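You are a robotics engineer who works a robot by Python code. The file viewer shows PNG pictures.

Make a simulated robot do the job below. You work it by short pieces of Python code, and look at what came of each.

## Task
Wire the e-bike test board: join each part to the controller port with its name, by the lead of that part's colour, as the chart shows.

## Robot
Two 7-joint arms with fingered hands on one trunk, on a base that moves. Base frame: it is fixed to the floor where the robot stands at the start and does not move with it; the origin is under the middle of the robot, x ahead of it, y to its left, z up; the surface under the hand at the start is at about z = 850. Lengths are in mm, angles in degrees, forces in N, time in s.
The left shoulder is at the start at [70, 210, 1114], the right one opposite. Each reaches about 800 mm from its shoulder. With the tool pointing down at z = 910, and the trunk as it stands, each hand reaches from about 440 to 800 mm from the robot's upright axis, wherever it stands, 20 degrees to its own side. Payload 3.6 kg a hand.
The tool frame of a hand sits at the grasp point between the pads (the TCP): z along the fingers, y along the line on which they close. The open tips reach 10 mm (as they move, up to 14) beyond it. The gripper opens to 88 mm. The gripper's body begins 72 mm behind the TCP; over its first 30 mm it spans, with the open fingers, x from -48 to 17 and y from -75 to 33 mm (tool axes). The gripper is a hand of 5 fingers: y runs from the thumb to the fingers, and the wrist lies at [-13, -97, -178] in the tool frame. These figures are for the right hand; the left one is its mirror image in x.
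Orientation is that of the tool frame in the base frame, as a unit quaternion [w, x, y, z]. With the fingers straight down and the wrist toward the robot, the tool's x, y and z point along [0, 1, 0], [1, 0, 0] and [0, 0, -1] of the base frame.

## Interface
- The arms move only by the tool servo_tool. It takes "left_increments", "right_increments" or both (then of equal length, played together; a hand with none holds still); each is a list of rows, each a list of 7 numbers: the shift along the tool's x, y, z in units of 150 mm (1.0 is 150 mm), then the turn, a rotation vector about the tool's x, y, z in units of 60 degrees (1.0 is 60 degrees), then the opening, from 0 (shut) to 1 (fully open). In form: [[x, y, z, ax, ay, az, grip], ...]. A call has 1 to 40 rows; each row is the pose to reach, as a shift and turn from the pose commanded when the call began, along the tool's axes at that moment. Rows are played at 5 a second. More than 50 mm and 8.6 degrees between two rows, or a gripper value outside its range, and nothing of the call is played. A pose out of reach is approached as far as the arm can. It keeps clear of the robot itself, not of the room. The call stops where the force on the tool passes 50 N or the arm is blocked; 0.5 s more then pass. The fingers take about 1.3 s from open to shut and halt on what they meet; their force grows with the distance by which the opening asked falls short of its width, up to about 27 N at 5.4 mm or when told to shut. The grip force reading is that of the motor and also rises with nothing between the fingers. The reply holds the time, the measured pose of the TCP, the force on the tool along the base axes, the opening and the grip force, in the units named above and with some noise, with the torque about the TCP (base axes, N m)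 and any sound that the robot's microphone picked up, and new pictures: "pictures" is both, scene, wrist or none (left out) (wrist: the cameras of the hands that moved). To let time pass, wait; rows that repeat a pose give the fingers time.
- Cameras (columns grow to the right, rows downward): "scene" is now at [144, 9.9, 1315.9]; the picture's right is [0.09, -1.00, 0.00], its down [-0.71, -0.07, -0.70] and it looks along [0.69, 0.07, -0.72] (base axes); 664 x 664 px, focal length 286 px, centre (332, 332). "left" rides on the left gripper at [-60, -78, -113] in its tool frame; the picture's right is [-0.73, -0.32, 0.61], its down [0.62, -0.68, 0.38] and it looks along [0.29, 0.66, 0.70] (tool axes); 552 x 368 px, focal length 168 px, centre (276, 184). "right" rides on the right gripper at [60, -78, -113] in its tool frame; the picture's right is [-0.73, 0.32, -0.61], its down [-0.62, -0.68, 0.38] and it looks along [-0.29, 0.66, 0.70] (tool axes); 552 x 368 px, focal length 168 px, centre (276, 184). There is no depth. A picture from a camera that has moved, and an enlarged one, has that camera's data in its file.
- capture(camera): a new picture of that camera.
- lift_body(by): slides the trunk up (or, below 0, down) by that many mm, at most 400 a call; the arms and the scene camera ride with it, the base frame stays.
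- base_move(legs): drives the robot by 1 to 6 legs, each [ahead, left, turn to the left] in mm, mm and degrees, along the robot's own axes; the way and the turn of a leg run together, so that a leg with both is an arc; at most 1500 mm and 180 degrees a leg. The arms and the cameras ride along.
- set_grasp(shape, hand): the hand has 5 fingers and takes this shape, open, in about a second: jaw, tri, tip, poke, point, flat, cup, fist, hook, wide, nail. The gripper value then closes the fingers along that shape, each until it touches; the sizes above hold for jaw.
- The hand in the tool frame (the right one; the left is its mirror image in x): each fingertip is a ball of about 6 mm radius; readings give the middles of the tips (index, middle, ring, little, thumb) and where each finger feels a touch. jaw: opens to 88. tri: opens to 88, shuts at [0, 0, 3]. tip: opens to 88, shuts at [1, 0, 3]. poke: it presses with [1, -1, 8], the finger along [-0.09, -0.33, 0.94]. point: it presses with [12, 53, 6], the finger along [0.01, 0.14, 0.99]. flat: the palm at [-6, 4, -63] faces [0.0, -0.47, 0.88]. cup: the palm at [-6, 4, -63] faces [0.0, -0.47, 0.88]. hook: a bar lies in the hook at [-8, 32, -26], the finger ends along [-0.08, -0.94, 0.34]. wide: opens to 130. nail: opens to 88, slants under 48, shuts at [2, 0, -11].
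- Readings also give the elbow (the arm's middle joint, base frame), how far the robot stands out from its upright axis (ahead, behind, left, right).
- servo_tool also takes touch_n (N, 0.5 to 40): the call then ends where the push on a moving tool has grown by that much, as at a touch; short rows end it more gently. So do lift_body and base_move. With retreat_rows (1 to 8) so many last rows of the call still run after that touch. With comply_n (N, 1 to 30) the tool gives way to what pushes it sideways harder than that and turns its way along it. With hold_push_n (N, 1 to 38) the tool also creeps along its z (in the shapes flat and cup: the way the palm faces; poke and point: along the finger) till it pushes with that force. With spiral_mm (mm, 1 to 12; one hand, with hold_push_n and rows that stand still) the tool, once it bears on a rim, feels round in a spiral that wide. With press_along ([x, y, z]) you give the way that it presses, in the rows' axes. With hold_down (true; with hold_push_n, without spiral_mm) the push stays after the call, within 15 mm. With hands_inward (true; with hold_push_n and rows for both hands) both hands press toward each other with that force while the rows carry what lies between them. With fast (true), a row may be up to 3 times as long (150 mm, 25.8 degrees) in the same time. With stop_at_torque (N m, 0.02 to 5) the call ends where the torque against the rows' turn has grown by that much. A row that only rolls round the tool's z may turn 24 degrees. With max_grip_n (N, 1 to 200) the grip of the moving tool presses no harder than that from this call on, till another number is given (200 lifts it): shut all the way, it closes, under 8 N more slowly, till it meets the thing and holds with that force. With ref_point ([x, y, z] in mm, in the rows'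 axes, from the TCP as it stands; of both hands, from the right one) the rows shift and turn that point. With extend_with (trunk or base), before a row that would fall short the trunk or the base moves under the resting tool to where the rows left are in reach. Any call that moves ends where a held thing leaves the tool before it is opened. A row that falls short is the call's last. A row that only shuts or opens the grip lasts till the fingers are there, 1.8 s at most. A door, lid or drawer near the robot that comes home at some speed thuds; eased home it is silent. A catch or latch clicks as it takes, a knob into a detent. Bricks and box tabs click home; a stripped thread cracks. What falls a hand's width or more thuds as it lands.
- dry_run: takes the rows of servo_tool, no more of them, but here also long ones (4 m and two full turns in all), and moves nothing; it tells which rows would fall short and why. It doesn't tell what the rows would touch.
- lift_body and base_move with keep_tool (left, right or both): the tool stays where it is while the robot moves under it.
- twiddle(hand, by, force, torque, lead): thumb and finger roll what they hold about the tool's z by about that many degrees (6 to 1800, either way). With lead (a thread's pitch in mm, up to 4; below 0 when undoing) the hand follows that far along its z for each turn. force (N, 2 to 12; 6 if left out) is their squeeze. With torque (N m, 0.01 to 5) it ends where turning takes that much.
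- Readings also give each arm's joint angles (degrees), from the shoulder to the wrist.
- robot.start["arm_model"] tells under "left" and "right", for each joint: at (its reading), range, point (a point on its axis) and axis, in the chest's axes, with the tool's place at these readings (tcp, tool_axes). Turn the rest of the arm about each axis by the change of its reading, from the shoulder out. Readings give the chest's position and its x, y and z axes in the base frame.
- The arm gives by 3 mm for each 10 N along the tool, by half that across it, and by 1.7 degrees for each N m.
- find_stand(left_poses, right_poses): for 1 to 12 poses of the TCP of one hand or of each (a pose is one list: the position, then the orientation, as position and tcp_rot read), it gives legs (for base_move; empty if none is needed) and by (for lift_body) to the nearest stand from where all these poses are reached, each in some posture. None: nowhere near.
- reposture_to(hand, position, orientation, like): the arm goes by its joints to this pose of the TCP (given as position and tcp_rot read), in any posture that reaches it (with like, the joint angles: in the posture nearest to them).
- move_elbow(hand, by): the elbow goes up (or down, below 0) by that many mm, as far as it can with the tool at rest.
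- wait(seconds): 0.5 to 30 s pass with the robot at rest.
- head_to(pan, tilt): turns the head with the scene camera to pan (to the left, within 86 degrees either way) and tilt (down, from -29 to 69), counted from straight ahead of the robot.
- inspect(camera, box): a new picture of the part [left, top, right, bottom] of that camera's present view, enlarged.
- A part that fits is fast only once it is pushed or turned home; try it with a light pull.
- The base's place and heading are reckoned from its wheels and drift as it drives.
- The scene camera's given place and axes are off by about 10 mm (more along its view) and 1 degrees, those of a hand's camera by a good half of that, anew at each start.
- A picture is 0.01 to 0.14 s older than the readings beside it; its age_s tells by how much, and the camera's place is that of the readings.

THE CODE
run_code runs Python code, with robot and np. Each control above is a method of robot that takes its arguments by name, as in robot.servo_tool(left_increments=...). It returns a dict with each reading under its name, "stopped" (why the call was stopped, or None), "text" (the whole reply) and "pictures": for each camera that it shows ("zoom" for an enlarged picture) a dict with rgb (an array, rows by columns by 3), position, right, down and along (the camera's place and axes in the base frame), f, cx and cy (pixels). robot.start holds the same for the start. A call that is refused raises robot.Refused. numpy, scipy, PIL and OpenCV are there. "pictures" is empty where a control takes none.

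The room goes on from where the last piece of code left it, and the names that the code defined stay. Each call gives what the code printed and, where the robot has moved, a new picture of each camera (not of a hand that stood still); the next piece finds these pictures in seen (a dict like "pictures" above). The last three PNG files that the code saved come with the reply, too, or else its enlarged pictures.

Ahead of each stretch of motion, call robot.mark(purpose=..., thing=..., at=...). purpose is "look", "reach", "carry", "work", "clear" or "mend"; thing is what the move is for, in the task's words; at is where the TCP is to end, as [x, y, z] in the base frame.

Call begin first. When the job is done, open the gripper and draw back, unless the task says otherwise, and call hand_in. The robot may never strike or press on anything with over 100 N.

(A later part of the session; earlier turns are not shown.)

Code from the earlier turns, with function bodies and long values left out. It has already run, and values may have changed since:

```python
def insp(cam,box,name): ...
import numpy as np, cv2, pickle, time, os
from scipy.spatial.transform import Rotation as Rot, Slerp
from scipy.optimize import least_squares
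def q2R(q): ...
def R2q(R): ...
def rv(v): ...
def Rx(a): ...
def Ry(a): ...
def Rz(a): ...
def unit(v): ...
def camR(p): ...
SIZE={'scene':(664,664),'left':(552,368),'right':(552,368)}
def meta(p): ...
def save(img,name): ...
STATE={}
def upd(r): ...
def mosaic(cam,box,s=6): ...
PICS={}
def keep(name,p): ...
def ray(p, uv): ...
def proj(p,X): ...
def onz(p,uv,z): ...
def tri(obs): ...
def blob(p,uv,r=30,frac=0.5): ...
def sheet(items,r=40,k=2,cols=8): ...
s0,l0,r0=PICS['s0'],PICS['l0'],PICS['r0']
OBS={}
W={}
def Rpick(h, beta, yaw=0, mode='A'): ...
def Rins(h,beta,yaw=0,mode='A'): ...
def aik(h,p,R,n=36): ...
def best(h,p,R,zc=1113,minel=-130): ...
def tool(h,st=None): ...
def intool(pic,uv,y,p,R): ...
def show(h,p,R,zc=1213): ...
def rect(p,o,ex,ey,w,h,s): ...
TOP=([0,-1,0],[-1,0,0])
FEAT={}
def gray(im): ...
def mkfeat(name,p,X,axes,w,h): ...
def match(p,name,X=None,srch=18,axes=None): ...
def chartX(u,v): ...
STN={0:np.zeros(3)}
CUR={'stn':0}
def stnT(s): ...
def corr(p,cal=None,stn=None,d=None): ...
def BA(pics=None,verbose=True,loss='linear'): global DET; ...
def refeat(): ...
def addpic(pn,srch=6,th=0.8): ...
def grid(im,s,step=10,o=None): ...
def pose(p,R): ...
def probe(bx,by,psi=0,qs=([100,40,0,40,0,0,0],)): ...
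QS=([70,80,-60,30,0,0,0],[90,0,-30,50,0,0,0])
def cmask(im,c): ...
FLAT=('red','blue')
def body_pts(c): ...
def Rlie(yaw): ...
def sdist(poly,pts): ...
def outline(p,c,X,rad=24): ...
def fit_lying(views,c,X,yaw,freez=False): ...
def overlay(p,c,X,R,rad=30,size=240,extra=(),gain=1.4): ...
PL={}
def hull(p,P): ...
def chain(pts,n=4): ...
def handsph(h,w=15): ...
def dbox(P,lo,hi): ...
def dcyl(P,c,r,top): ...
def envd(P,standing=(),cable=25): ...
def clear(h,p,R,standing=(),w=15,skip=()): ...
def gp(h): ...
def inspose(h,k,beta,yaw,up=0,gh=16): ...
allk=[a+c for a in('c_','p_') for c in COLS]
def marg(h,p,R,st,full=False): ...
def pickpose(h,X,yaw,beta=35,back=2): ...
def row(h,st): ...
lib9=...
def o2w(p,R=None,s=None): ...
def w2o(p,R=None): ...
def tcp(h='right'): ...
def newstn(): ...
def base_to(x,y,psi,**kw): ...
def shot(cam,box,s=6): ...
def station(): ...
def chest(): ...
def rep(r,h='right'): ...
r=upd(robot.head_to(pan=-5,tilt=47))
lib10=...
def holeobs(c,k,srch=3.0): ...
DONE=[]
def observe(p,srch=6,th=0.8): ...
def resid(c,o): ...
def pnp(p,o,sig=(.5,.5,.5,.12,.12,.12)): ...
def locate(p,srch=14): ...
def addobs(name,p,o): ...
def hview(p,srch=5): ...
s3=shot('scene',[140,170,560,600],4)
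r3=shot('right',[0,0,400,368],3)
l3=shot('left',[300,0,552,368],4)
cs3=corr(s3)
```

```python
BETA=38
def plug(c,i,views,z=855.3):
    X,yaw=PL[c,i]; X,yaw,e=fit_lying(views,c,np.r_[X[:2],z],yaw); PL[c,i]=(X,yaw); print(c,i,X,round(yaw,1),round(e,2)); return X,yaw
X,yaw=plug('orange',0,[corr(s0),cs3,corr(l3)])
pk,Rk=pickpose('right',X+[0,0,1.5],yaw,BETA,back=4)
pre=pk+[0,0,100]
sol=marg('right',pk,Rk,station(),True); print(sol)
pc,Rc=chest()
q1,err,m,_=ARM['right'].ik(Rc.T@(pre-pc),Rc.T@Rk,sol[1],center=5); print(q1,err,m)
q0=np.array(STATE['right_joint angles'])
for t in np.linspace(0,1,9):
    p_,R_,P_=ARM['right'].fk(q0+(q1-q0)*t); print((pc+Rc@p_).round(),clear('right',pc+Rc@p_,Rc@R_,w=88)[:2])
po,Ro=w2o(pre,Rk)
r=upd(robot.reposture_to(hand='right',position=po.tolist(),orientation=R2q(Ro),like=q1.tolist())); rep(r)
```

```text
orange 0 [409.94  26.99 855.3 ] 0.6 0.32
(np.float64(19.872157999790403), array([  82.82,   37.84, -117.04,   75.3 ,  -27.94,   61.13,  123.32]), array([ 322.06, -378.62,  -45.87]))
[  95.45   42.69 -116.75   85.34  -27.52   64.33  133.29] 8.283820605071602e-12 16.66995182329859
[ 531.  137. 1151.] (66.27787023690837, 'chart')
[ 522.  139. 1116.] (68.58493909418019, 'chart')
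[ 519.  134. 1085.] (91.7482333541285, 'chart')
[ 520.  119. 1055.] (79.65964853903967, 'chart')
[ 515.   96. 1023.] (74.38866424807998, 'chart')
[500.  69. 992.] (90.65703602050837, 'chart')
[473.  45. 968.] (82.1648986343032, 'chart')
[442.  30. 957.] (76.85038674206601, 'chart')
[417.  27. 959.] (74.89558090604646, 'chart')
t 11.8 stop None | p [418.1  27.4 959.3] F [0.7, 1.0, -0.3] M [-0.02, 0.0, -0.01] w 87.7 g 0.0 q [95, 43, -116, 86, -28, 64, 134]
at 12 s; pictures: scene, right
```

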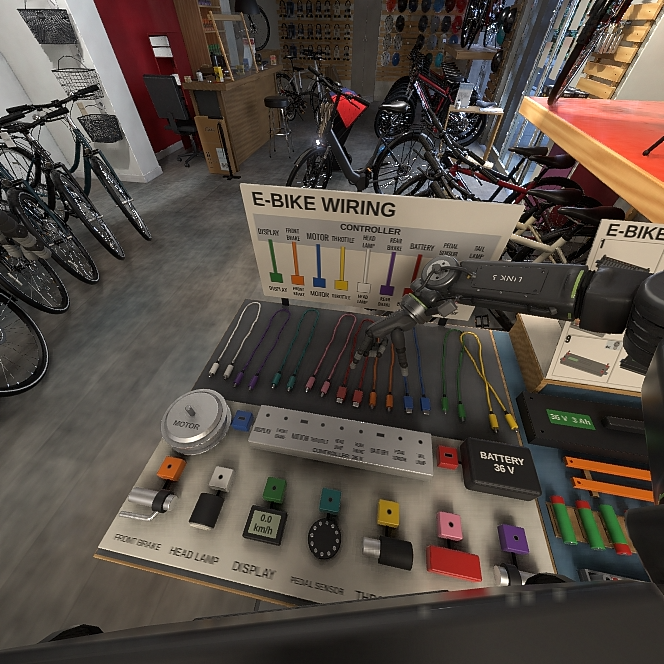

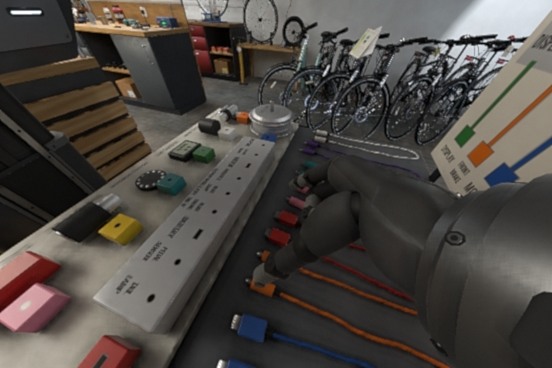

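```python
lib11 = r'''
from scipy.ndimage import uniform_filter1d
GRIP={'right':1.0}
CMD={}
def cmdpose(h='right'):
    return o2w(*CMD[h]) if h in CMD else tcp(h)
def plan(wps,start,g0,v=180,w=36,blend=25,acc=0.5):
    """wps: list of (p,R,grip mm or None); returns rows of (p,R,g)"""
    P=[start[0]]+[np.array(x[0],float) for x in wps]; Rs=[start[1]]+[x[1] for x in wps]; G=[g0]
    for x in wps: G.append(G[-1] if len(x)<3 or x[2] is None else x[2]/88)
    T=[0]
    for i in range(len(wps)):
        vv=wps[i][3] if len(wps[i])>3 else v
        T.append(T[-1]+max(np.linalg.norm(P[i+1]-P[i])/vv,np.degrees(Rot.from_matrix(Rs[i].T@Rs[i+1]).magnitude())/w,abs(G[i+1]-G[i])*1.3,0.02))
    dt=0.01; t=np.arange(0,T[-1]+dt,dt).clip(0,T[-1]); Pp=np.stack([np.interp(t,T,np.array(P)[:,k]) for k in range(3)],1); Gg=np.interp(t,T,G)
    Q=Slerp(T,Rot.from_matrix(np.array(Rs)))(t).as_quat()
    for i in range(1,len(Q)):
        if Q[i]@Q[i-1]<0: Q[i]*=-1
    A=np.c_[Pp,Q,Gg]; n=int(acc/dt)|1; A=np.vstack([np.repeat(A[:1],n//2,0),A,np.repeat(A[-1:],n//2,0)]); A=uniform_filter1d(A,n,axis=0,mode='nearest')
    N=max(1,int(np.ceil((len(A)-1)*dt/0.2-0.3))); idx=np.round(np.linspace(0,len(A)-1,N+1)).astype(int)[1:]
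    return [(A[i,:3],Rot.from_quat(A[i,3:7]).as_matrix(),float(np.clip(A[i,7],0,1))) for i in idx]
def incs(rows,start):
    p0,R0=start
    return [[float(x) for x in np.r_[R0.T@(p-p0)/150,Rot.from_matrix(R0.T@R).as_rotvec()/np.radians(60),g]] for p,R,g in rows]
def play(rows,h='right',show=True,**kw):
    r=None
    while rows:
        part,rows=rows[:40],rows[40:]; st=cmdpose(h)
        r=upd(robot.servo_tool(**{h+'_increments':incs(part,st)},pictures='none',**kw)); GRIP[h]=part[-1][2]
        if r['stopped'] or any(k in kw for k in('hold_push_n','comply_n')) or np.linalg.norm(tcp(h)[0]-part[-1][0])>6: CMD.pop(h,None)
        else: CMD[h]=w2o(*part[-1][:2])
        if r['stopped']: break
    if show: rep(r,h)
    return r
def check(rows,h='right',w=None,skip=(),standing=None):
    o=[clear(h,p,R,DONE if standing is None else standing,w=w or max(13,g*88),skip=skip)+(i,) for i,(p,R,g) in enumerate(rows)]
    d=robot.dry_run(**{h+'_increments':incs(rows[:40],cmdpose(h))})
    print('rows',len(rows),'min clear',[(round(x[0],1),)+x[1:] for x in sorted(o)[:2]],'| dry:',d['text'][:300].replace('\n',' ')); return d
def go(wps,h='right',v=180,w=36,acc=0.5,dry=False,hold=0,**kw):
    rows=plan(wps,cmdpose(h),GRIP[h],v,w,acc=acc); rows+=rows[-1:]*hold
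    if dry: check(rows,h); return rows
    return play(rows,h,**kw)
def boxat(cam,X,rad):
    """pixel box of the present camera round world point X"""
    p=dict(CAMNOW(cam)); u=proj(p,np.array(X,float)); W_,H_=SIZE[cam]; return u
def CAMNOW(cam):
    p=robot.capture(camera=cam)['pictures'][cam]; p['cam']=cam; p['stn']=CUR['stn']; p['state']=dict(STATE); return corr(p)
'''
open('lib11.py','w').write(lib11); exec(lib11)
r4=shot('right',[0,0,552,368],3); addobs('r4',r4,hview(r4))
rows=go([(pk+[0,0,24],Rk,25)],v=100,dry=True)
r=play(rows); print(r['right_fingertips'], tcp()[0]-(pk+[0,0,24]))
```

```text
right n 23 res 0.11 0.23 d [ 1.39 -0.75 -1.62  0.14 -0.13 -0.06]
rows 7 min clear [(24.8, 'table', 0, 6), (28.2, 'table', 0, 5)] | dry: every row is in reach right fingertips at the last pose, as now bent (base frame): [[414.0, 77.0, 882.0], [447.0, 25.0, 910.0], [461.0, 23.0, 907.0], [472.0, 22.0, 904.0], [416.0, -22.0, 882.0]]
t 13.8 stop None | p [417.2  27.2 884.8] F [-0.8, -0.3, -0.5] M [0.0, 0.01, 0.01] w 22.9 g 0.0 q [85, 40, -116, 79, -29, 61, 127]
   > right joints allow a turn about the tool's z of: [40.0, -20.0]
[[0.9, 13.4, 2.5], [-7.9, -2.5, -39.2], [-21.6, -6.9, -46.7], [-29.4, -7.2, -52.9], [0.5, -15.2, 1.8]] [-0.03  0.11  1.47]
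at 14 s; pictures: scene, right, 244_zoom.png, 245_zoom.png, 246_zoom.png
```

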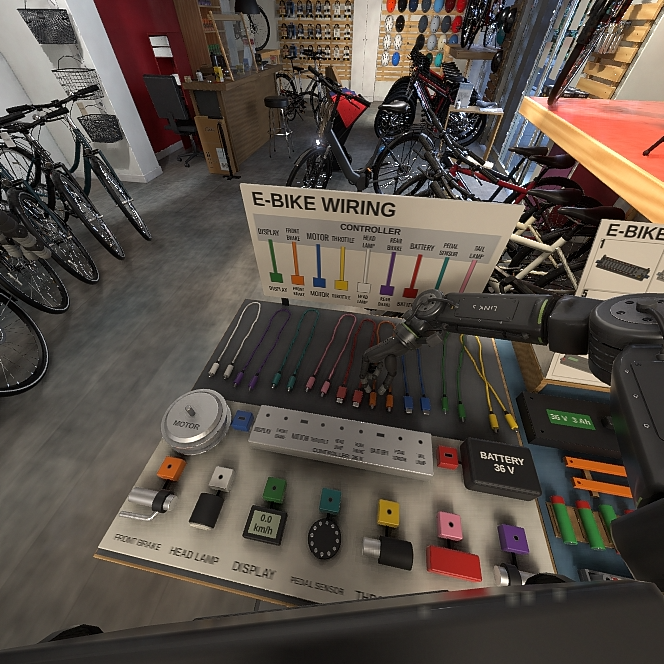

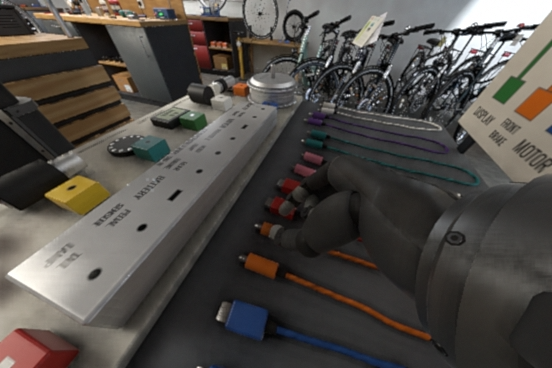

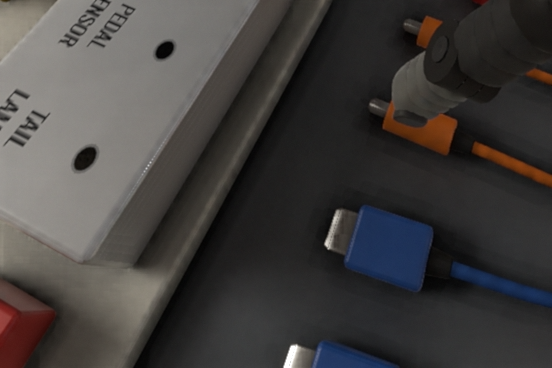

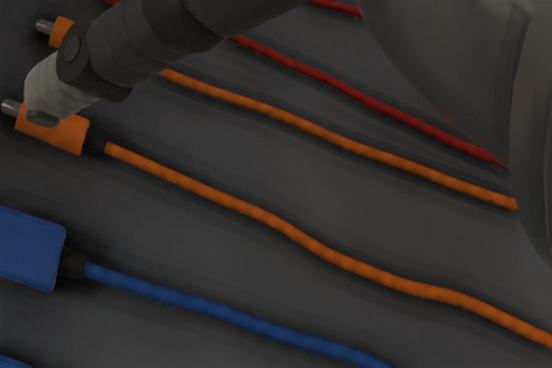

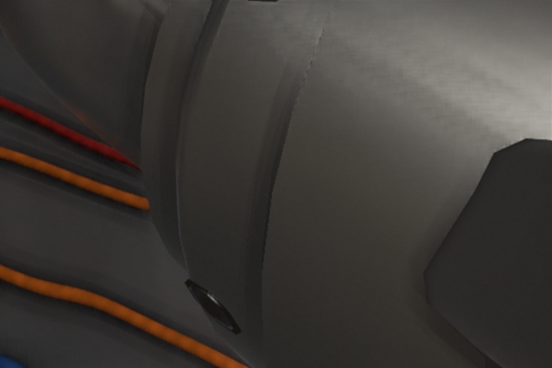

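```python
def tipsw(h='right'):
    p,R=tcp(h); t=np.array(STATE[h+'_fingertips']); return p+t[[0,4]]@R.T
def marks(p,pts,X,rad=40,size=400,gain=1.5,r=6):
    u=proj(p,X); k=size/2/(rad*p['f']/np.linalg.norm(X-p['position'])/(unit(X-p['position'])@p['along']))
    M=np.array([[k,0,size/2-k*u[0]],[0,k,size/2-k*u[1]]]); t=cv2.warpAffine(p['rgb'],M,(size,size),flags=cv2.INTER_CUBIC); t=np.clip(t*gain,0,255).astype(np.uint8)
    for Y in pts:
        q=proj(p,Y)*k+M[:,2]; cv2.circle(t,tuple(np.round(q*16).astype(int)),int(16*r*k*p['f']/((Y-p['position'])@p['along'])),(0,255,255),1,cv2.LINE_AA,4)
    return t
r5=shot('right',[40,90,380,350],4); addobs('r5',r5,hview(r5))
s5=shot('scene',[240,320,460,480],6); addobs('s5',s5,hview(s5))
BA()
T=tipsw(); print(T)
save(np.hstack([marks(corr(s5),T,T.mean(0),45,500),marks(corr(r5),T,T.mean(0),45,500)]),'a')
```

```text
right n 19 res 0.12 0.4 d [ 1.91  1.33 -0.52  0.14  0.02 -0.07]
scene n 19 res 0.01 0.05 d [ 0.03  0.06 -0.13 -0.01  0.18 -0.05]
scene [ -2.88  -8.84 -20.86  -0.14  -0.02  -0.32] +- [0.51 0.43 0.37 0.06 0.06 0.06]
left [-3.61 -4.35 11.01 -0.06  0.2   0.58] +- [0.35 0.35 0.45 0.09 0.08 0.08]
right [ -8.33  -4.2  -10.34   0.6    0.14   0.28] +- [0.26 0.28 0.37 0.06 0.06 0.07]
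{'l0': (34, 0.02), 'l0tips': (4, 0.47), 'l3': (26, 0.03), 'r0': (19, 0.01), 'r0tips': (4, 0.93), 'r1tips': (1, 0.2), 'r3': (9, 0.04), 'r4': (23, 0.06), 'r5': (19, 0.08), 's0': (58, 0.02), 's0tips': (3, 0.82), 's1tips': (1, 0.92), 's2': (42, 0.02), 's2tips': (3, 0.72), 's3': (55, 0.02), 's5': (19, 0.02)}
{'r3': [-0.22, -0.15, 0.84, -0.15, -0.01, 0.02], 'r4': [0.26, -0.75, -0.76, 0.04, -0.06, -0.06], 'r5': [0.4, 1.11, 0.32, 0.09, 0.01, -0.08], 's0': [0.63, -0.06, -0.31, -0.03, 0.13, -0.06], 's1': [-0.0, 0.0, -0.0, 0.0, -0.0, -0.0], 's2': [-0.25, -0.51, -0.06, -0.07, 0.11, -0.05], 's3': [-0.17, 0.05, -0.05, -0.03, 0.13, -0.06], 's5': [-0.16, -0.04, -0.11, -0.02, 0.13, -0.05]}
{0: array([0., 0., 0.]), 1: array([ 0.33, -0.55, -0.18])}
c_green [315.67 225.62 895.78] +- [0.39 0.4  0.47]
c_pink [314.91 -62.89 895.81] +- [0.4  0.37 0.47]
p_orange [198.81 367.24 883.93] +- [0.49 0.57 0.51]
p_purple [ 197.34 -203.69  883.99] +- [0.54 0.53 0.52]
p_blue [305.81 277.72 883.97] +- [0.42 0.44 0.49]
p_red [ 304.7  -114.92  883.99] +- [0.45 0.42 0.52]
k_sq0 [671.65 313.57 949.83] +- [0.56 0.48 0.5 ]
k_sq8 [ 670.49 -153.47  949.66] +- [0.57 0.53 0.64]
[[415.19  40.77 883.38]
 [416.21  12.17 883.69]]
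at 14 s; pictures: a.png
```

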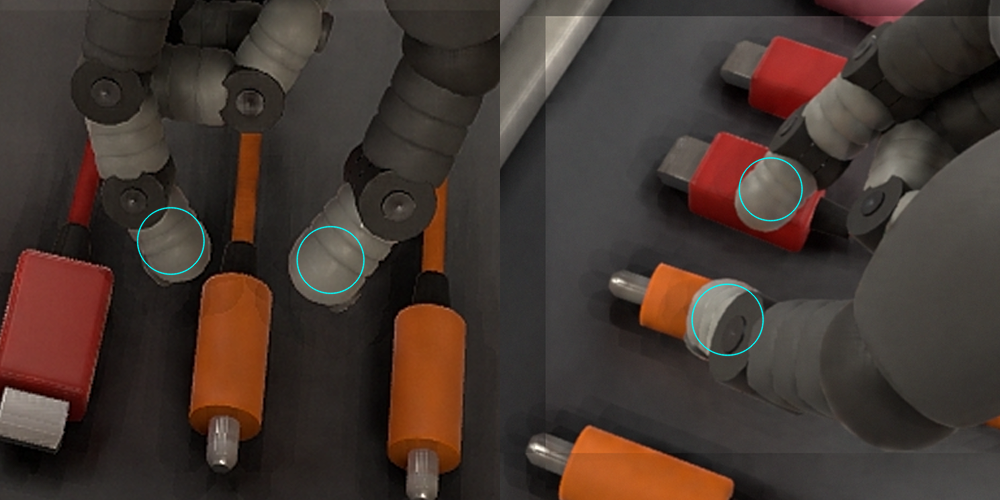

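```python
GP=np.array([0.7,-0.9,2.5])
X,yaw=plug('orange',0,[corr(s0),corr(s3),corr(s5)],856.5)
pk,Rk=pickpose('right',X,yaw,BETA,back=4.5)
r=go([(pk+[0,-0.3,12],Rk,29)],v=60); print(r['right_fingertips'],tipsw())
r=go([(pk+[0,-0.3,-4],Rk,29)],v=15,touch_n=2.5); print(r['right_fingertips'],tipsw())
s6=shot('scene',[330,340,440,450],6); r6=shot('right',[230,165,322,226],6); T=tipsw()
save(np.hstack([marks(corr(s6),T,T.mean(0),40,400),marks(corr(r6),T,T.mean(0),30,400)]),'a')
```

```text
orange 0 [409.26  26.52 856.5 ] 0.5 0.27
t 15.1 stop None | p [415.   27.9 868.8] F [0.8, -1.2, 0.3] M [0.01, -0.03, -0.02] w 28.8 g 0.2 q [84, 39, -116, 78, -29, 61, 125]
   > right_touch: [[-4.5, 22.9, 7.3], -, -, -, -]
   > right joints allow a turn about the tool's z of: [40.0, -20.0]
[[-0.2, 19.7, 3.2], [-7.9, -2.5, -39.2], [-21.6, -6.9, -46.7], [-30.4, -6.1, -52.1], [-0.8, -21.1, 1.7]] [[412.88  47.57 866.19]
 [414.82   6.8  866.94]]
t 16.5 stop stopped in row 4 (right hand): the force on the tool changed by as much as was asked; the commanded pose now lies on the row's line, as far along as the tool got | p [414.6  27.7 867.1] F [-0.6, -0.1, -0.3] M [0.02, -0.01, 0.0] w 29.8 g 0.1 q [83, 39, -116, 78, -29, 60, 125]
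   > right joints allow a turn about the tool's z of: [40.0, -20.0]
   > stopped in row 4 (right hand): the force on the tool changed by as much as was asked; the commanded pose now lies on the row's line, as far along as the tool got
[[0.1, 20.8, 3.3], [-7.9, -2.5, -39.2], [-21.6, -6.9, -46.7], [-30.4, -6.1, -52.1], [-0.8, -21.1, 1.7]] [[412.22  48.47 864.57]
 [414.39   6.6  865.25]]
at 16 s; pictures: scene, right, a.png
```

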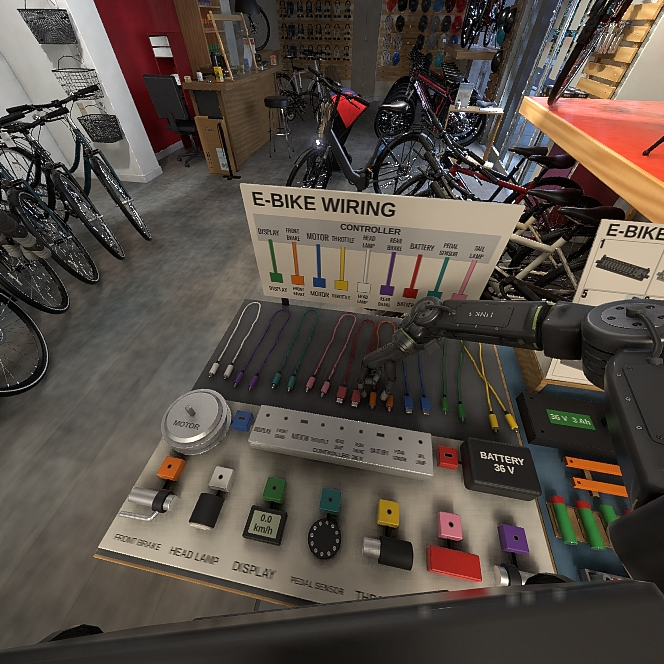

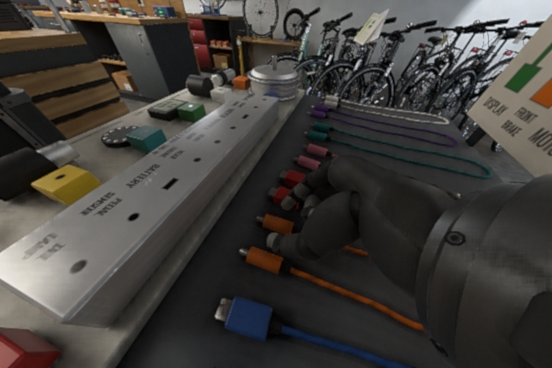

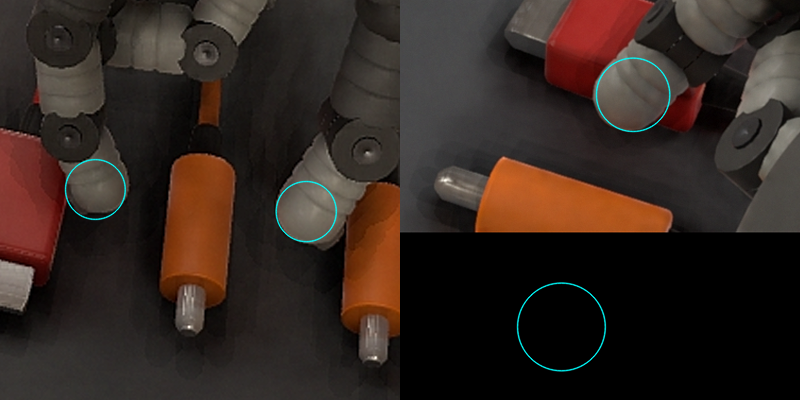

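```python
p_,R_=cmdpose()
r=go([(p_+[0,-0.8,0.5],Rk,22)],hold=1); print(r['right_fingertips'],tipsw())
save(np.zeros((8,8,3),np.uint8),'a')
```

```text
t 17.4 stop None | p [413.6  27.2 868.8] F [0.7, -0.1, 0.7] M [0.0, 0.05, -0.03] w 21.2 g 0.0 q [84, 40, -116, 78, -29, 60, 126]
   > right joints allow a turn about the tool's z of: [40.0, -20.0]
[[1.6, 15.7, 3.0], [-6.8, -2.1, -40.3], [-21.6, -6.9, -46.7], [-30.9, -6.4, -52.2], [0.5, -17.0, 1.5]] [[410.47  42.9  867.4 ]
 [412.24  10.2  867.95]]
at 17 s; pictures: scene, right, a.png
```

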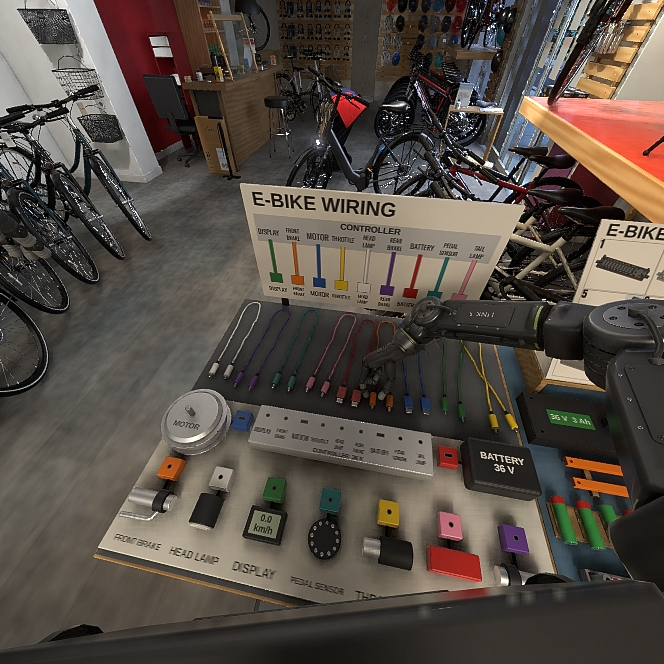

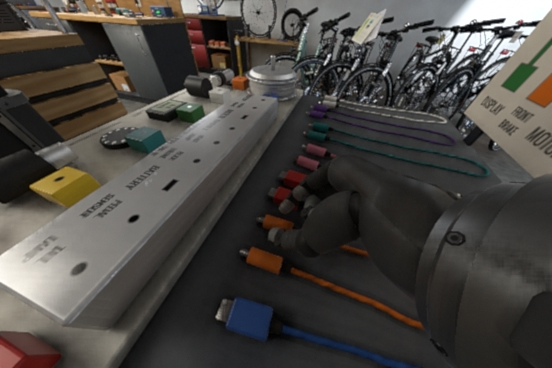

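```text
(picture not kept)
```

```python
def cmdpose(h='right'): return tcp(h)
def blank(): save(np.zeros((8,8,3),np.uint8),'a')
r=go([(pk+[0,-0.8,-4],Rk,22)],v=15,touch_n=2.5); print(r['right_fingertips'],tipsw(),pk)
s6=shot('scene',[330,340,440,450],6); r6=shot('right',[235,190,327,251],6); T=tipsw()
save(np.hstack([marks(corr(s6),T,T.mean(0),40,400),marks(corr(r6),T,T.mean(0),30,400)]),'a')
```

```text
t 19.2 stop stopped in row 7 (right hand): the force on the tool changed by as much as was asked; the commanded pose now lies on the row's line, as far along as the tool got | p [416.1  27.  859.4] F [0.5, -0.2, 1.3] M [-0.02, -0.03, 0.01] w 22.6 g 0.1 q [82, 39, -116, 77, -29, 61, 124]
   > right_touch: [-, -, -, -, [-3.7, -20.3, 10.3]]
   > right joints allow a turn about the tool's z of: [40.0, -20.0]
   > stopped in row 7 (right hand): the force on the tool changed by as much as was asked; the commanded pose now lies on the row's line, as far along as the tool got
[[1.6, 15.7, 3.0], [-6.8, -2.1, -40.3], [-21.6, -6.9, -46.7], [-30.9, -6.4, -52.2], [1.6, -18.0, 2.3]] [[412.78  42.65 857.97]
 [413.58   8.96 858.64]] [415.84  27.48 858.04]
at 19 s; pictures: scene, right, a.png
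```

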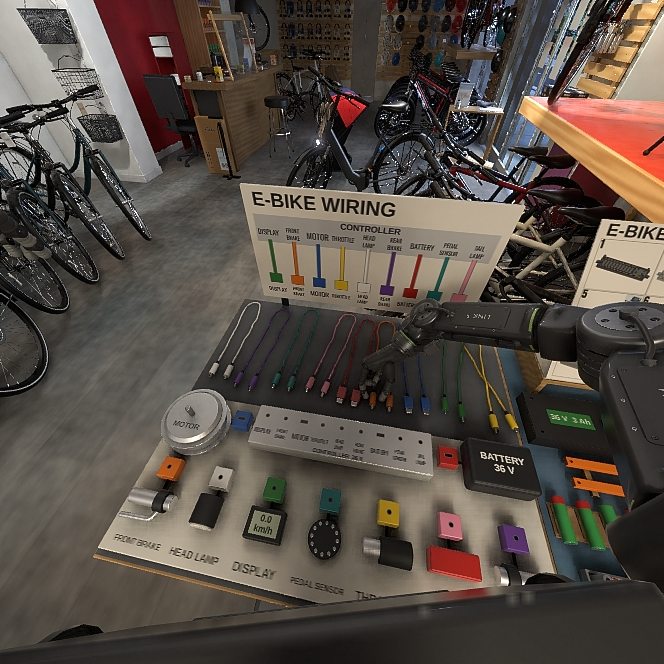

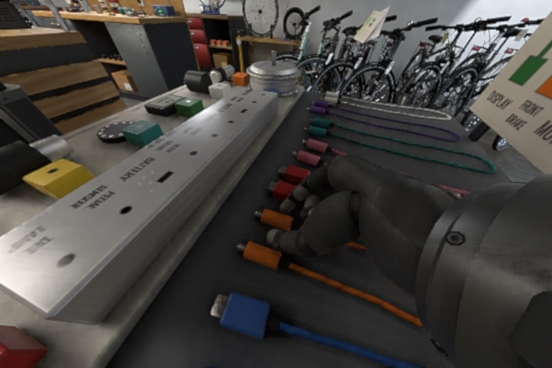

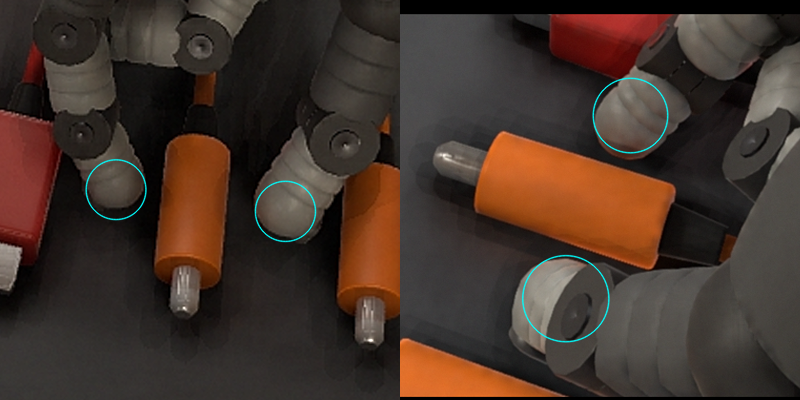

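```python
p_,R_=tcp()
r=play([(p_,R_,0.0)]); print(r['right_fingertips'],tipsw())
s6=shot('scene',[330,340,440,450],6); r6=shot('right',[235,190,327,251],6); T=tipsw()
save(np.hstack([marks(corr(s6),T,T.mean(0),40,400),marks(corr(r6),T,T.mean(0),30,400)]),'a')
```

```text
t 20.9 stop None | p [415.7  27.  859.6] F [0.0, -0.4, 1.0] M [0.0, -0.01, -0.04] w 9.0 g 11.9 q [82, 39, -116, 77, -29, 61, 124]
   > right_mean force: [0.17, -0.25, 1.17]
   > right_touch: [[2.3, 6.2, 4.0], -, -, -, [-1.1, -6.7, 3.7]]
   > right joints allow a turn about the tool's z of: [40.0, -20.0]
[[2.6, 8.8, 2.5], [-7.1, -3.0, -46.3], [-21.3, -5.5, -51.6], [-29.7, -7.5, -57.9], [0.2, -10.2, 1.7]] [[411.97  35.75 859.23]
 [414.58  16.78 858.4 ]]
at 21 s; pictures: scene, right, a.png
```

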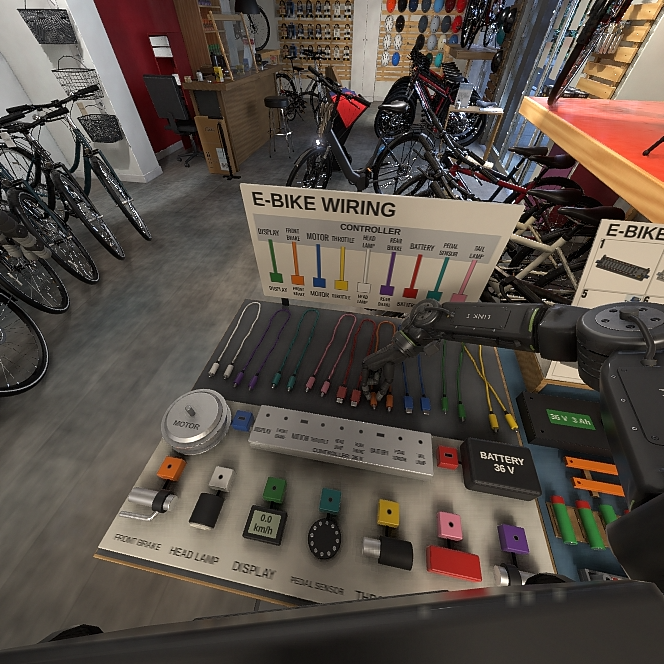

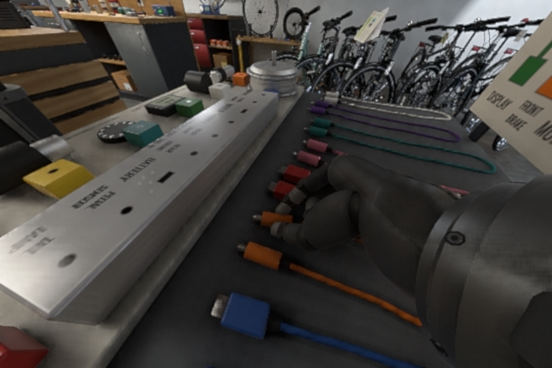

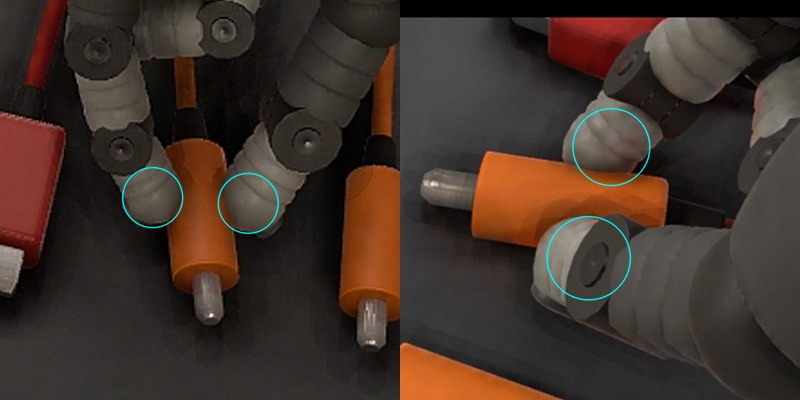

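```python
lib12 = r'''
def outline2(p,c,X,R):
    b,pn=body_pts(c); k=p['f']/((X-p['position'])@p['along']); H,Wd=p['rgb'].shape[:2]
    hl=hull(p,b@R.T+X); mg=int(7*k); u0,v0=np.maximum(0,hl.min(0).astype(int)-mg); u1,v1=np.minimum([Wd,H],hl.max(0).astype(int)+mg)
    if u1-u0<10 or v1-v0<10: return None,k
    im=p['rgb'][v0:v1,u0:u1]; m=(CM(im,c)).astype(np.uint8)
    m=cv2.morphologyEx(m,cv2.MORPH_OPEN,cv2.getStructuringElement(cv2.MORPH_ELLIPSE,(int(1.2*k)|1,)*2))
    inside=cv2.fillPoly(np.zeros_like(m),[np.round(hl-[u0,v0]).astype(np.int32)],1)
    n,lab,st,ce=cv2.connectedComponentsWithStats(m); pts=[]
    for i in range(1,n):
        mm=(lab==i).astype(np.uint8); a=(mm&inside).sum()
        if a>0.35*mm.sum() and a>6*k*k:
            cs,_=cv2.findContours(mm,cv2.RETR_EXTERNAL,cv2.CHAIN_APPROX_NONE); pts.append(cs[0][:,0])
    if not pts: return None,k
    pts=np.vstack(pts); ok=(pts[:,0]>2)&(pts[:,1]>2)&(pts[:,0]<m.shape[1]-3)&(pts[:,1]<m.shape[0]-3); pts=pts[ok][::max(1,int(k/2))]
    return pts+np.array([u0,v0],float),k
CM=cmask
def fit_held(views,c,X,R,mid=None,clicks=(),it=2):
    b,pn=body_pts(c); X=np.array(X,float)
    for _ in range(it):
        O=[(p,)+outline2(p,c,X,R) for p in views]; O=[o for o in O if o[1] is not None]; R0=R; X0=X
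        def res(x,sc):
            R=R0@rv(np.radians(x[3:])); P=b@R.T+x[:3]; out=[]
            for p,pts,k in O:
                d=(sdist(hull(p,P),pts)+0.5)/k; s=np.where(d>0,sc*2,sc); out.append(np.sign(d)*s*np.sqrt(np.log1p((d/s)**2))/0.25/2)
            for p,uv,zz in clicks:
                Y=x[:3]+R[:,2]*zz; out.append((proj(p,Y)-uv)/p['f']*((Y-p['position'])@p['along'])/0.08)
            out+=[(x[:3]-X0)/5,x[3:]/np.array([15,15,5 if c in FLAT else 0.1])]
            if mid is not None: out.append(((mid-x[:3])@R)[:2]/np.array([2.0,0.7]))
            return np.concatenate(out)
        x=np.r_[X,0,0,0]
        for sc in (2,0.7,0.25): x=least_squares(res,x,args=(sc,),max_nfev=30).x
        X=x[:3]; R=R0@rv(np.radians(x[3:]))
    return X,R
HELD={}
def sethold(c,X,R):
    p,Rt=tcp(); HELD.update(c=c,X=Rt.T@(X-p),R=Rt.T@R); t=np.array(STATE['right_fingertips'])[[0,4]].mean(0)
    a=HELD['R'][:,2]; print('held: centre',HELD['X'],'axis',a,'pitch %.1f skew %.1f'%(np.degrees(np.arctan2(a[2],a[0])),np.degrees(np.arcsin(a[1]))),'pinch in plug',(t-HELD['X'])@HELD['R'],'wide',HELD['R'][:,1])
def heldw():
    p,Rt=tcp(); return p+Rt@HELD['X'],Rt@HELD['R']
def toolfor(k,yaw,up):
    """tool pose that puts the held pin's tip 'up' mm above socket k"""
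    Rp=Rz(yaw)@Ry(-90)@Rlie(0); Rt=Rp@HELD['R'].T; return W[k]+[0,0,up+23.6]-Rt@HELD['X'],Rt
'''
open('lib12.py','w').write(lib12); exec(lib12)
X,yaw=PL['orange',0]; vs=[corr(s6),corr(r6)]
Xh,Rh=fit_held(vs,'orange',X,Rlie(yaw+8),tipsw().mean(0)); print(Xh,Rh[:,2]); sethold('orange',Xh,Rh)
save(np.hstack([overlay(v,'orange',Xh,Rh,size=300) for v in vs]),'a')
p_,R_=tcp(); pt,Rt=toolfor('c_orange',55,22)
Rm=Slerp([0,1],Rot.from_matrix([R_,Rt]))
wps=[(p_+[0,0,30],R_,0),(p_+[-15,25,95],Rm(0.25).as_matrix(),0),(pt+[20,-30,25],Rm(0.85).as_matrix(),0),(pt,Rt,0)]
rows=go(wps,dry=True,v=150,w=34)
```

```text
[409.41  26.44 859.26] [-0.91 -0.25 -0.33]
held: centre [ 4.72 -0.48  4.13] axis [ 0.52 -0.24  0.82] pitch 57.8 skew -13.9 pinch in plug [-1.65 -1.17 -3.33] wide [0.19 0.97 0.17]
rows 16 min clear [(6.6, 'table', 0, 0), (21.4, 'table', 13, 1)] | dry: every row is in reach right fingertips at the last pose, as now bent (base frame): [[309.0, 195.0, 947.0], [316.0, 167.0, 990.0], [326.0, 170.0, 1001.0], [332.0, 172.0, 1009.0], [325.0, 185.0, 945.0]]
at 21 s; pictures: scene, a.png
```

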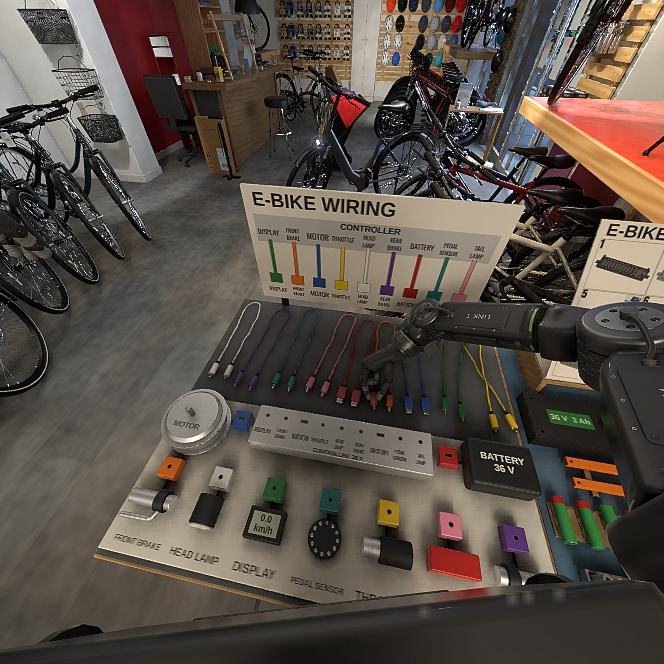

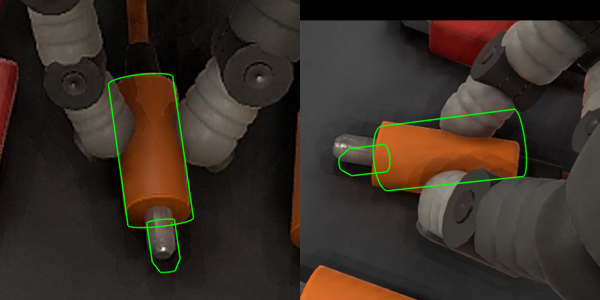

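```python
lib13 = r'''
def fingersph(st):
    p,R=o2w(*tool('right',st)); t=np.array(st['right_fingertips']); a,b=t[0],t[4]
    S=chain([np.r_[a,6.5],np.r_[a+[0.5,7,-9],7],np.r_[a+[2,11,-26],7]],5)+chain([np.r_[b,7],np.r_[b+[0,-10,-12],8],np.r_[b+[1,-3,-40],9]],5); S=np.array(S)
    return p+S[:,:3]@R.T,S[:,3]
def unocc(p,pts,mg=1.5):
    P,r=fingersph(p['state']); u=proj(p,P); k=p['f']/((P-p['position'])@p['along'])
    return (np.linalg.norm(pts[:,None]-u[None],axis=2)>((r+mg)*k)[None]).all(1)
def contour_samples(p,c,X,R,step=0.8):
    b,pn=body_pts(c); k=p['f']/((X-p['position'])@p['along']); hb=hull(p,b@R.T+X); hp=hull(p,pn@R.T+X); out=[]
    front=(p['position']-(X+14*R[:,2]))@R[:,2]>0
    for part,h in ((0,hb),(1,hp)):
        cen=h.mean(0); cl=np.vstack([h,h[:1]]); s=np.r_[0,np.cumsum(np.linalg.norm(np.diff(cl,axis=0),axis=1))]; ss=np.arange(0,s[-1],step*k)
        q=np.c_[np.interp(ss,s,cl[:,0]),np.interp(ss,s,cl[:,1])]; j=np.clip(np.searchsorted(s,ss,side='right')-1,0,len(h)-1); e=cl[j+1]-cl[j]; n=np.c_[e[:,1],-e[:,0]]/np.linalg.norm(e,axis=1)[:,None]
        n*=np.sign(((q-cen)*n).sum(1))[:,None]; ok=unocc(p,q)
        if part==0:
            ok&=sdist(hp,q)>0.6*k
            ok&=sdist(hull(p,np.array([[x,y,z] for x in(-3.5,3.5) for y in(-3.5,3.5) for z in(-14,-24)])@R.T+X),q)>0
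        else: ok&=sdist(hb,q)>(0.7*k)
        H,Wd=p['rgb'].shape[:2]; ok&=(q[:,0]>3*k)&(q[:,1]>3*k)&(q[:,0]<Wd-3*k)&(q[:,1]<H-3*k)
        out.append((q[ok],n[ok]))
    return out,k
def edges(p,c,X,R,rng):
    if 'lg' not in p: p['lg']=cv2.GaussianBlur(np.log(p['rgb'].astype(np.float32)+12),(0,0),0.9)
    parts,k=contour_samples(p,c,X,R); out=[]; t=np.arange(-rng*k,rng*k+.01,0.5)
    for q,n in parts:
        if not len(q): out.append((q,np.zeros(0))); continue
        tg=np.c_[-n[:,1],n[:,0]]; pr=0
        for o in (-0.3*k,0,0.3*k):
            u=(q[:,None]+tg[:,None]*o+n[:,None]*t[None,:,None]).astype(np.float32); pr=pr+cv2.remap(p['lg'],u[...,0],u[...,1],cv2.INTER_LINEAR)/3
        g=np.linalg.norm(pr[:,4:]-pr[:,:-4],axis=2); tt=t[2:-2]; j=(g*np.exp(-(tt/(1.5*rng*k))**2)).argmax(1); gm=g[np.arange(len(q)),j]
        ok=(gm>0.09)&(j>0)&(j<len(tt)-1); out.append(((q+n*tt[j][:,None])[ok],np.clip(gm[ok]/0.3,0.4,1)))
    return out,k
def fit_held(views,c,X,R,mid=None,clicks=(),colour=True,rngs=(1.6,1.0,0.7),shift=0.6,verbose=True):
    b,pn=body_pts(c); X=np.array(X,float); X00,R00=X.copy(),R.copy(); sh=np.zeros(3)
    rob=lambda d,s:np.sign(d)*s*np.sqrt(np.log1p((d/s)**2))
    for stage in (['c','c'] if colour else [])+list(rngs):
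        R0=R; O=[]
        for p in views:
            Xv=X+(sh if p['cam']=='scene' else 0)
            if stage=='c':
                pts,k=outline2(p,c,Xv,R)
                if pts is not None: pts=pts[unocc(p,pts)]; O.append((p,0,pts,np.ones(len(pts))*0.5,k,0.5))
            else:
                e,k=edges(p,c,Xv,R,stage); O+=[(p,i,pts,w,k,0) for i,(pts,w) in enumerate(e)]
        O=[o for o in O if len(o[2])>2]
        def res(x,sc):
            R=R0@rv(np.radians(x[3:6])); out=[]
            for p,part,pts,w,k,off in O:
                d=(sdist(hull(p,(b,pn)[part]@R.T+x[:3]+(x[6:] if p['cam']=='scene' else 0)),pts)+off)/k
                out.append(rob(d,np.where(d>0,sc*2,sc) if stage=='c' else sc)*w/0.3)
            for p,uv,zz in clicks:
                Y=x[:3]+R[:,2]*zz+(x[6:] if p['cam']=='scene' else 0); out.append((proj(p,Y)-uv)/p['f']*((Y-p['position'])@p['along'])/0.05)
            out+=[(x[:3]-X00)/5,Rot.from_matrix(R00.T@R).as_rotvec(degrees=True)/np.array([12,12,4 if c in FLAT else 1]),x[6:]/shift]
            if mid is not None: out.append(((mid-x[:3])@R)[:2]/np.array([2.0,0.6]))
            return np.concatenate(out)
        x=np.r_[X,0,0,0,sh]
        for sc in ((1.5,0.5) if stage=='c' else (stage*0.3,)): s=least_squares(res,x,args=(sc,),max_nfev=25); x=s.x
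        X=x[:3]; R=R0@rv(np.radians(x[3:6])); sh=x[6:]
    if verbose: print('fit pts',[(o[0]['cam'][0],o[1],len(o[2])) for o in O],'shift',sh,'sd',np.sqrt(np.diag(np.linalg.inv(s.jac.T@s.jac)))[:5])
    HELD['sh']=sh
    return X,R
def heldview(vs,c,X,R,size=300,extra=()):
    return np.hstack([overlay(v,c,X+(HELD.get('sh',0) if v['cam']=='scene' else 0),R,size=size,extra=extra,rad=32) for v in vs])
'''
open('lib13.py','w').write(lib13); exec(lib13)
t=time.time();Xh,Rh=fit_held(vs,'orange',X,Rlie(yaw+8),tipsw().mean(0)); print(Xh,Rh[:,2],time.time()-t); sethold('orange',Xh,Rh)
save(heldview(vs,'orange',Xh,Rh,400),'a')
```

```text
fit pts [('s', 0, 38), ('s', 1, 17), ('r', 0, 36), ('r', 1, 25)] shift [1.3  1.32 0.55] sd [0.19 0.28 0.46 0.27 0.51]
[409.49  24.89 856.62] [-0.98 -0.18  0.01] 1.803673505783081
held: centre [ 3.04 -2.03  6.17] axis [ 0.78 -0.17  0.6 ] pitch 37.5 skew -9.6 pinch in plug [ 2.24  0.67 -3.95] wide [0.13 0.99 0.1 ]
at 21 s; pictures: a.png
```

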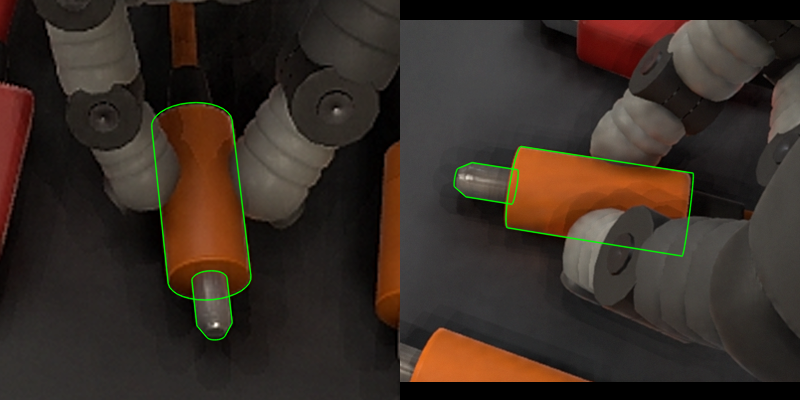

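```python
p_,R_=tcp(); pt,Rt=toolfor('c_orange',55,15)
Rm=Slerp([0,1],Rot.from_matrix([R_,Rt]))
wps=[(p_+[0,0,30],R_,0),(p_+[-15,25,95],Rm(0.25).as_matrix(),0),(pt+[20,-30,25],Rm(0.85).as_matrix(),0),(pt,Rt,0)]
rows=go(wps,dry=True,v=150,w=34)
robot.mark(purpose='carry',thing='orange lead to the FRONT BRAKE port',at=w2o(pt).tolist())
r=play(rows); print(r['right_fingertips'],tcp()[0]-pt)
def around(cam,X,n=1,s=6,off=(0,0)):
    c=CAMNOW(cam); u=proj(c,np.array(X,float))+off; W_,H_=SIZE[cam]; w,h=(W_/s-2)*n,(H_/s-2)*n
    l=float(np.clip(u[0]-w/2,0,W_-w-2)); t=float(np.clip(u[1]-h/2,0,H_-h-2)); return shot(cam,[l,t,l+w,t+h],s)
Xh,Rh=heldw()
s7=around('scene',Xh,1); r7=around('right',Xh+[0,0,-20],2)
vs=[corr(s7),corr(r7)]; HELD['sh']=0
save(np.hstack([overlay(v,'orange',Xh,Rh,size=450,rad=55,extra=[W['c_orange']]) for v in vs]),'a')
```

```text
rows 18 min clear [(7.2, 'table', 0, 0), (22.5, 'table', 13, 1)] | dry: every row is in reach right fingertips at the last pose, as now bent (base frame): [[305.0, 193.0, 940.0], [301.0, 156.0, 975.0], [308.0, 156.0, 989.0], [311.0, 155.0, 999.0], [322.0, 183.0, 940.0]]
t 25.2 stop None | p [312.9 186.7 942.1] F [0.1, -0.7, 0.1] M [0.03, 0.03, 0.0] w 8.7 g 12.2 q [94, 35, -126, 123, -75, -9, 93]
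   > right_touch: [[1.1, 6.5, 4.1], -, -, -, [2.6, -5.9, 3.6]]
   > right joints allow a turn about the tool's z of: [170.0, -150.0]
[[0.9, 9.0, 3.1], [-7.3, -1.6, -49.5], [-20.4, -3.0, -55.2], [-31.2, -5.0, -59.8], [4.9, -8.8, 2.2]] [-0.17 -0.9   1.25]
at 25 s; pictures: scene, right, a.png
```

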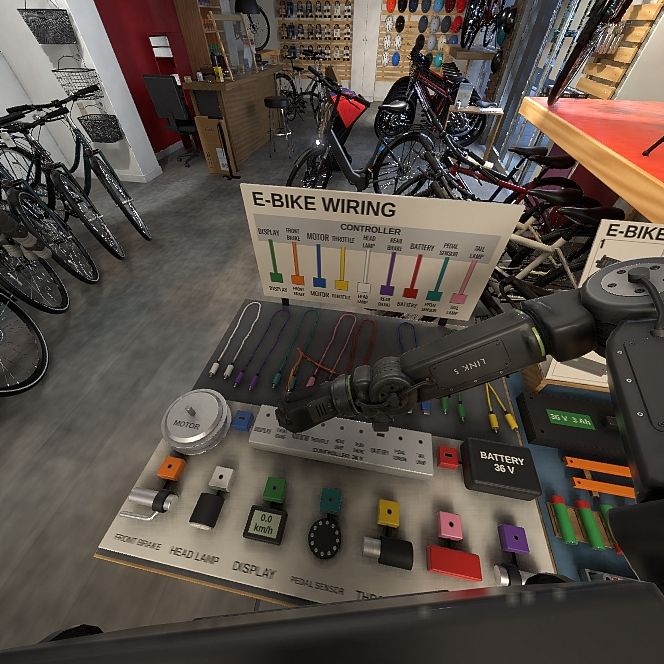

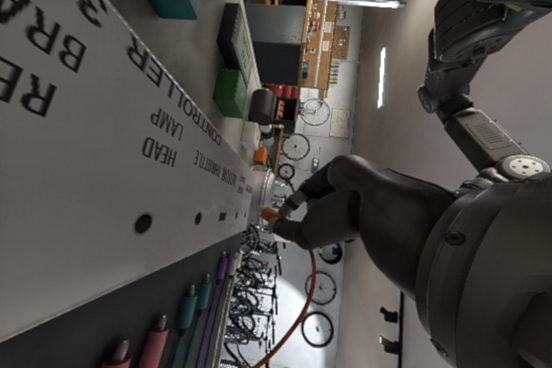

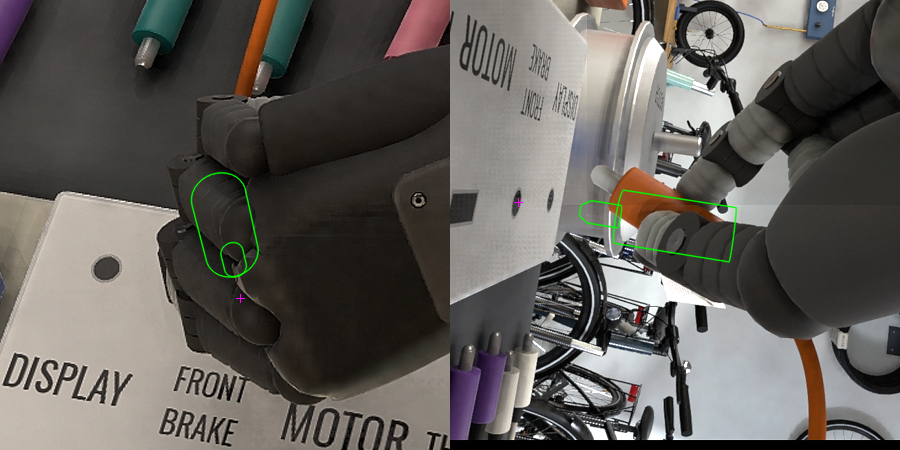

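```python
l7=shot('left',[330,20,552,260],6); o=hview(l7)
save(cv2.resize(l7['rgb'],None,fx=0.7,fy=0.7,interpolation=cv2.INTER_AREA),'a')
save(r7['rgb'],'b')
print(corr(l7)['position'],corr(r7)['position'])
```

```text
left n 17 res 0.02 0.07 d [-0.25  0.77 -0.37  0.07  0.13  0.16]
[ 206.17  347.65 1345.91] [304.75  26.01 942.33]
at 25 s; pictures: a.png, b.png
```

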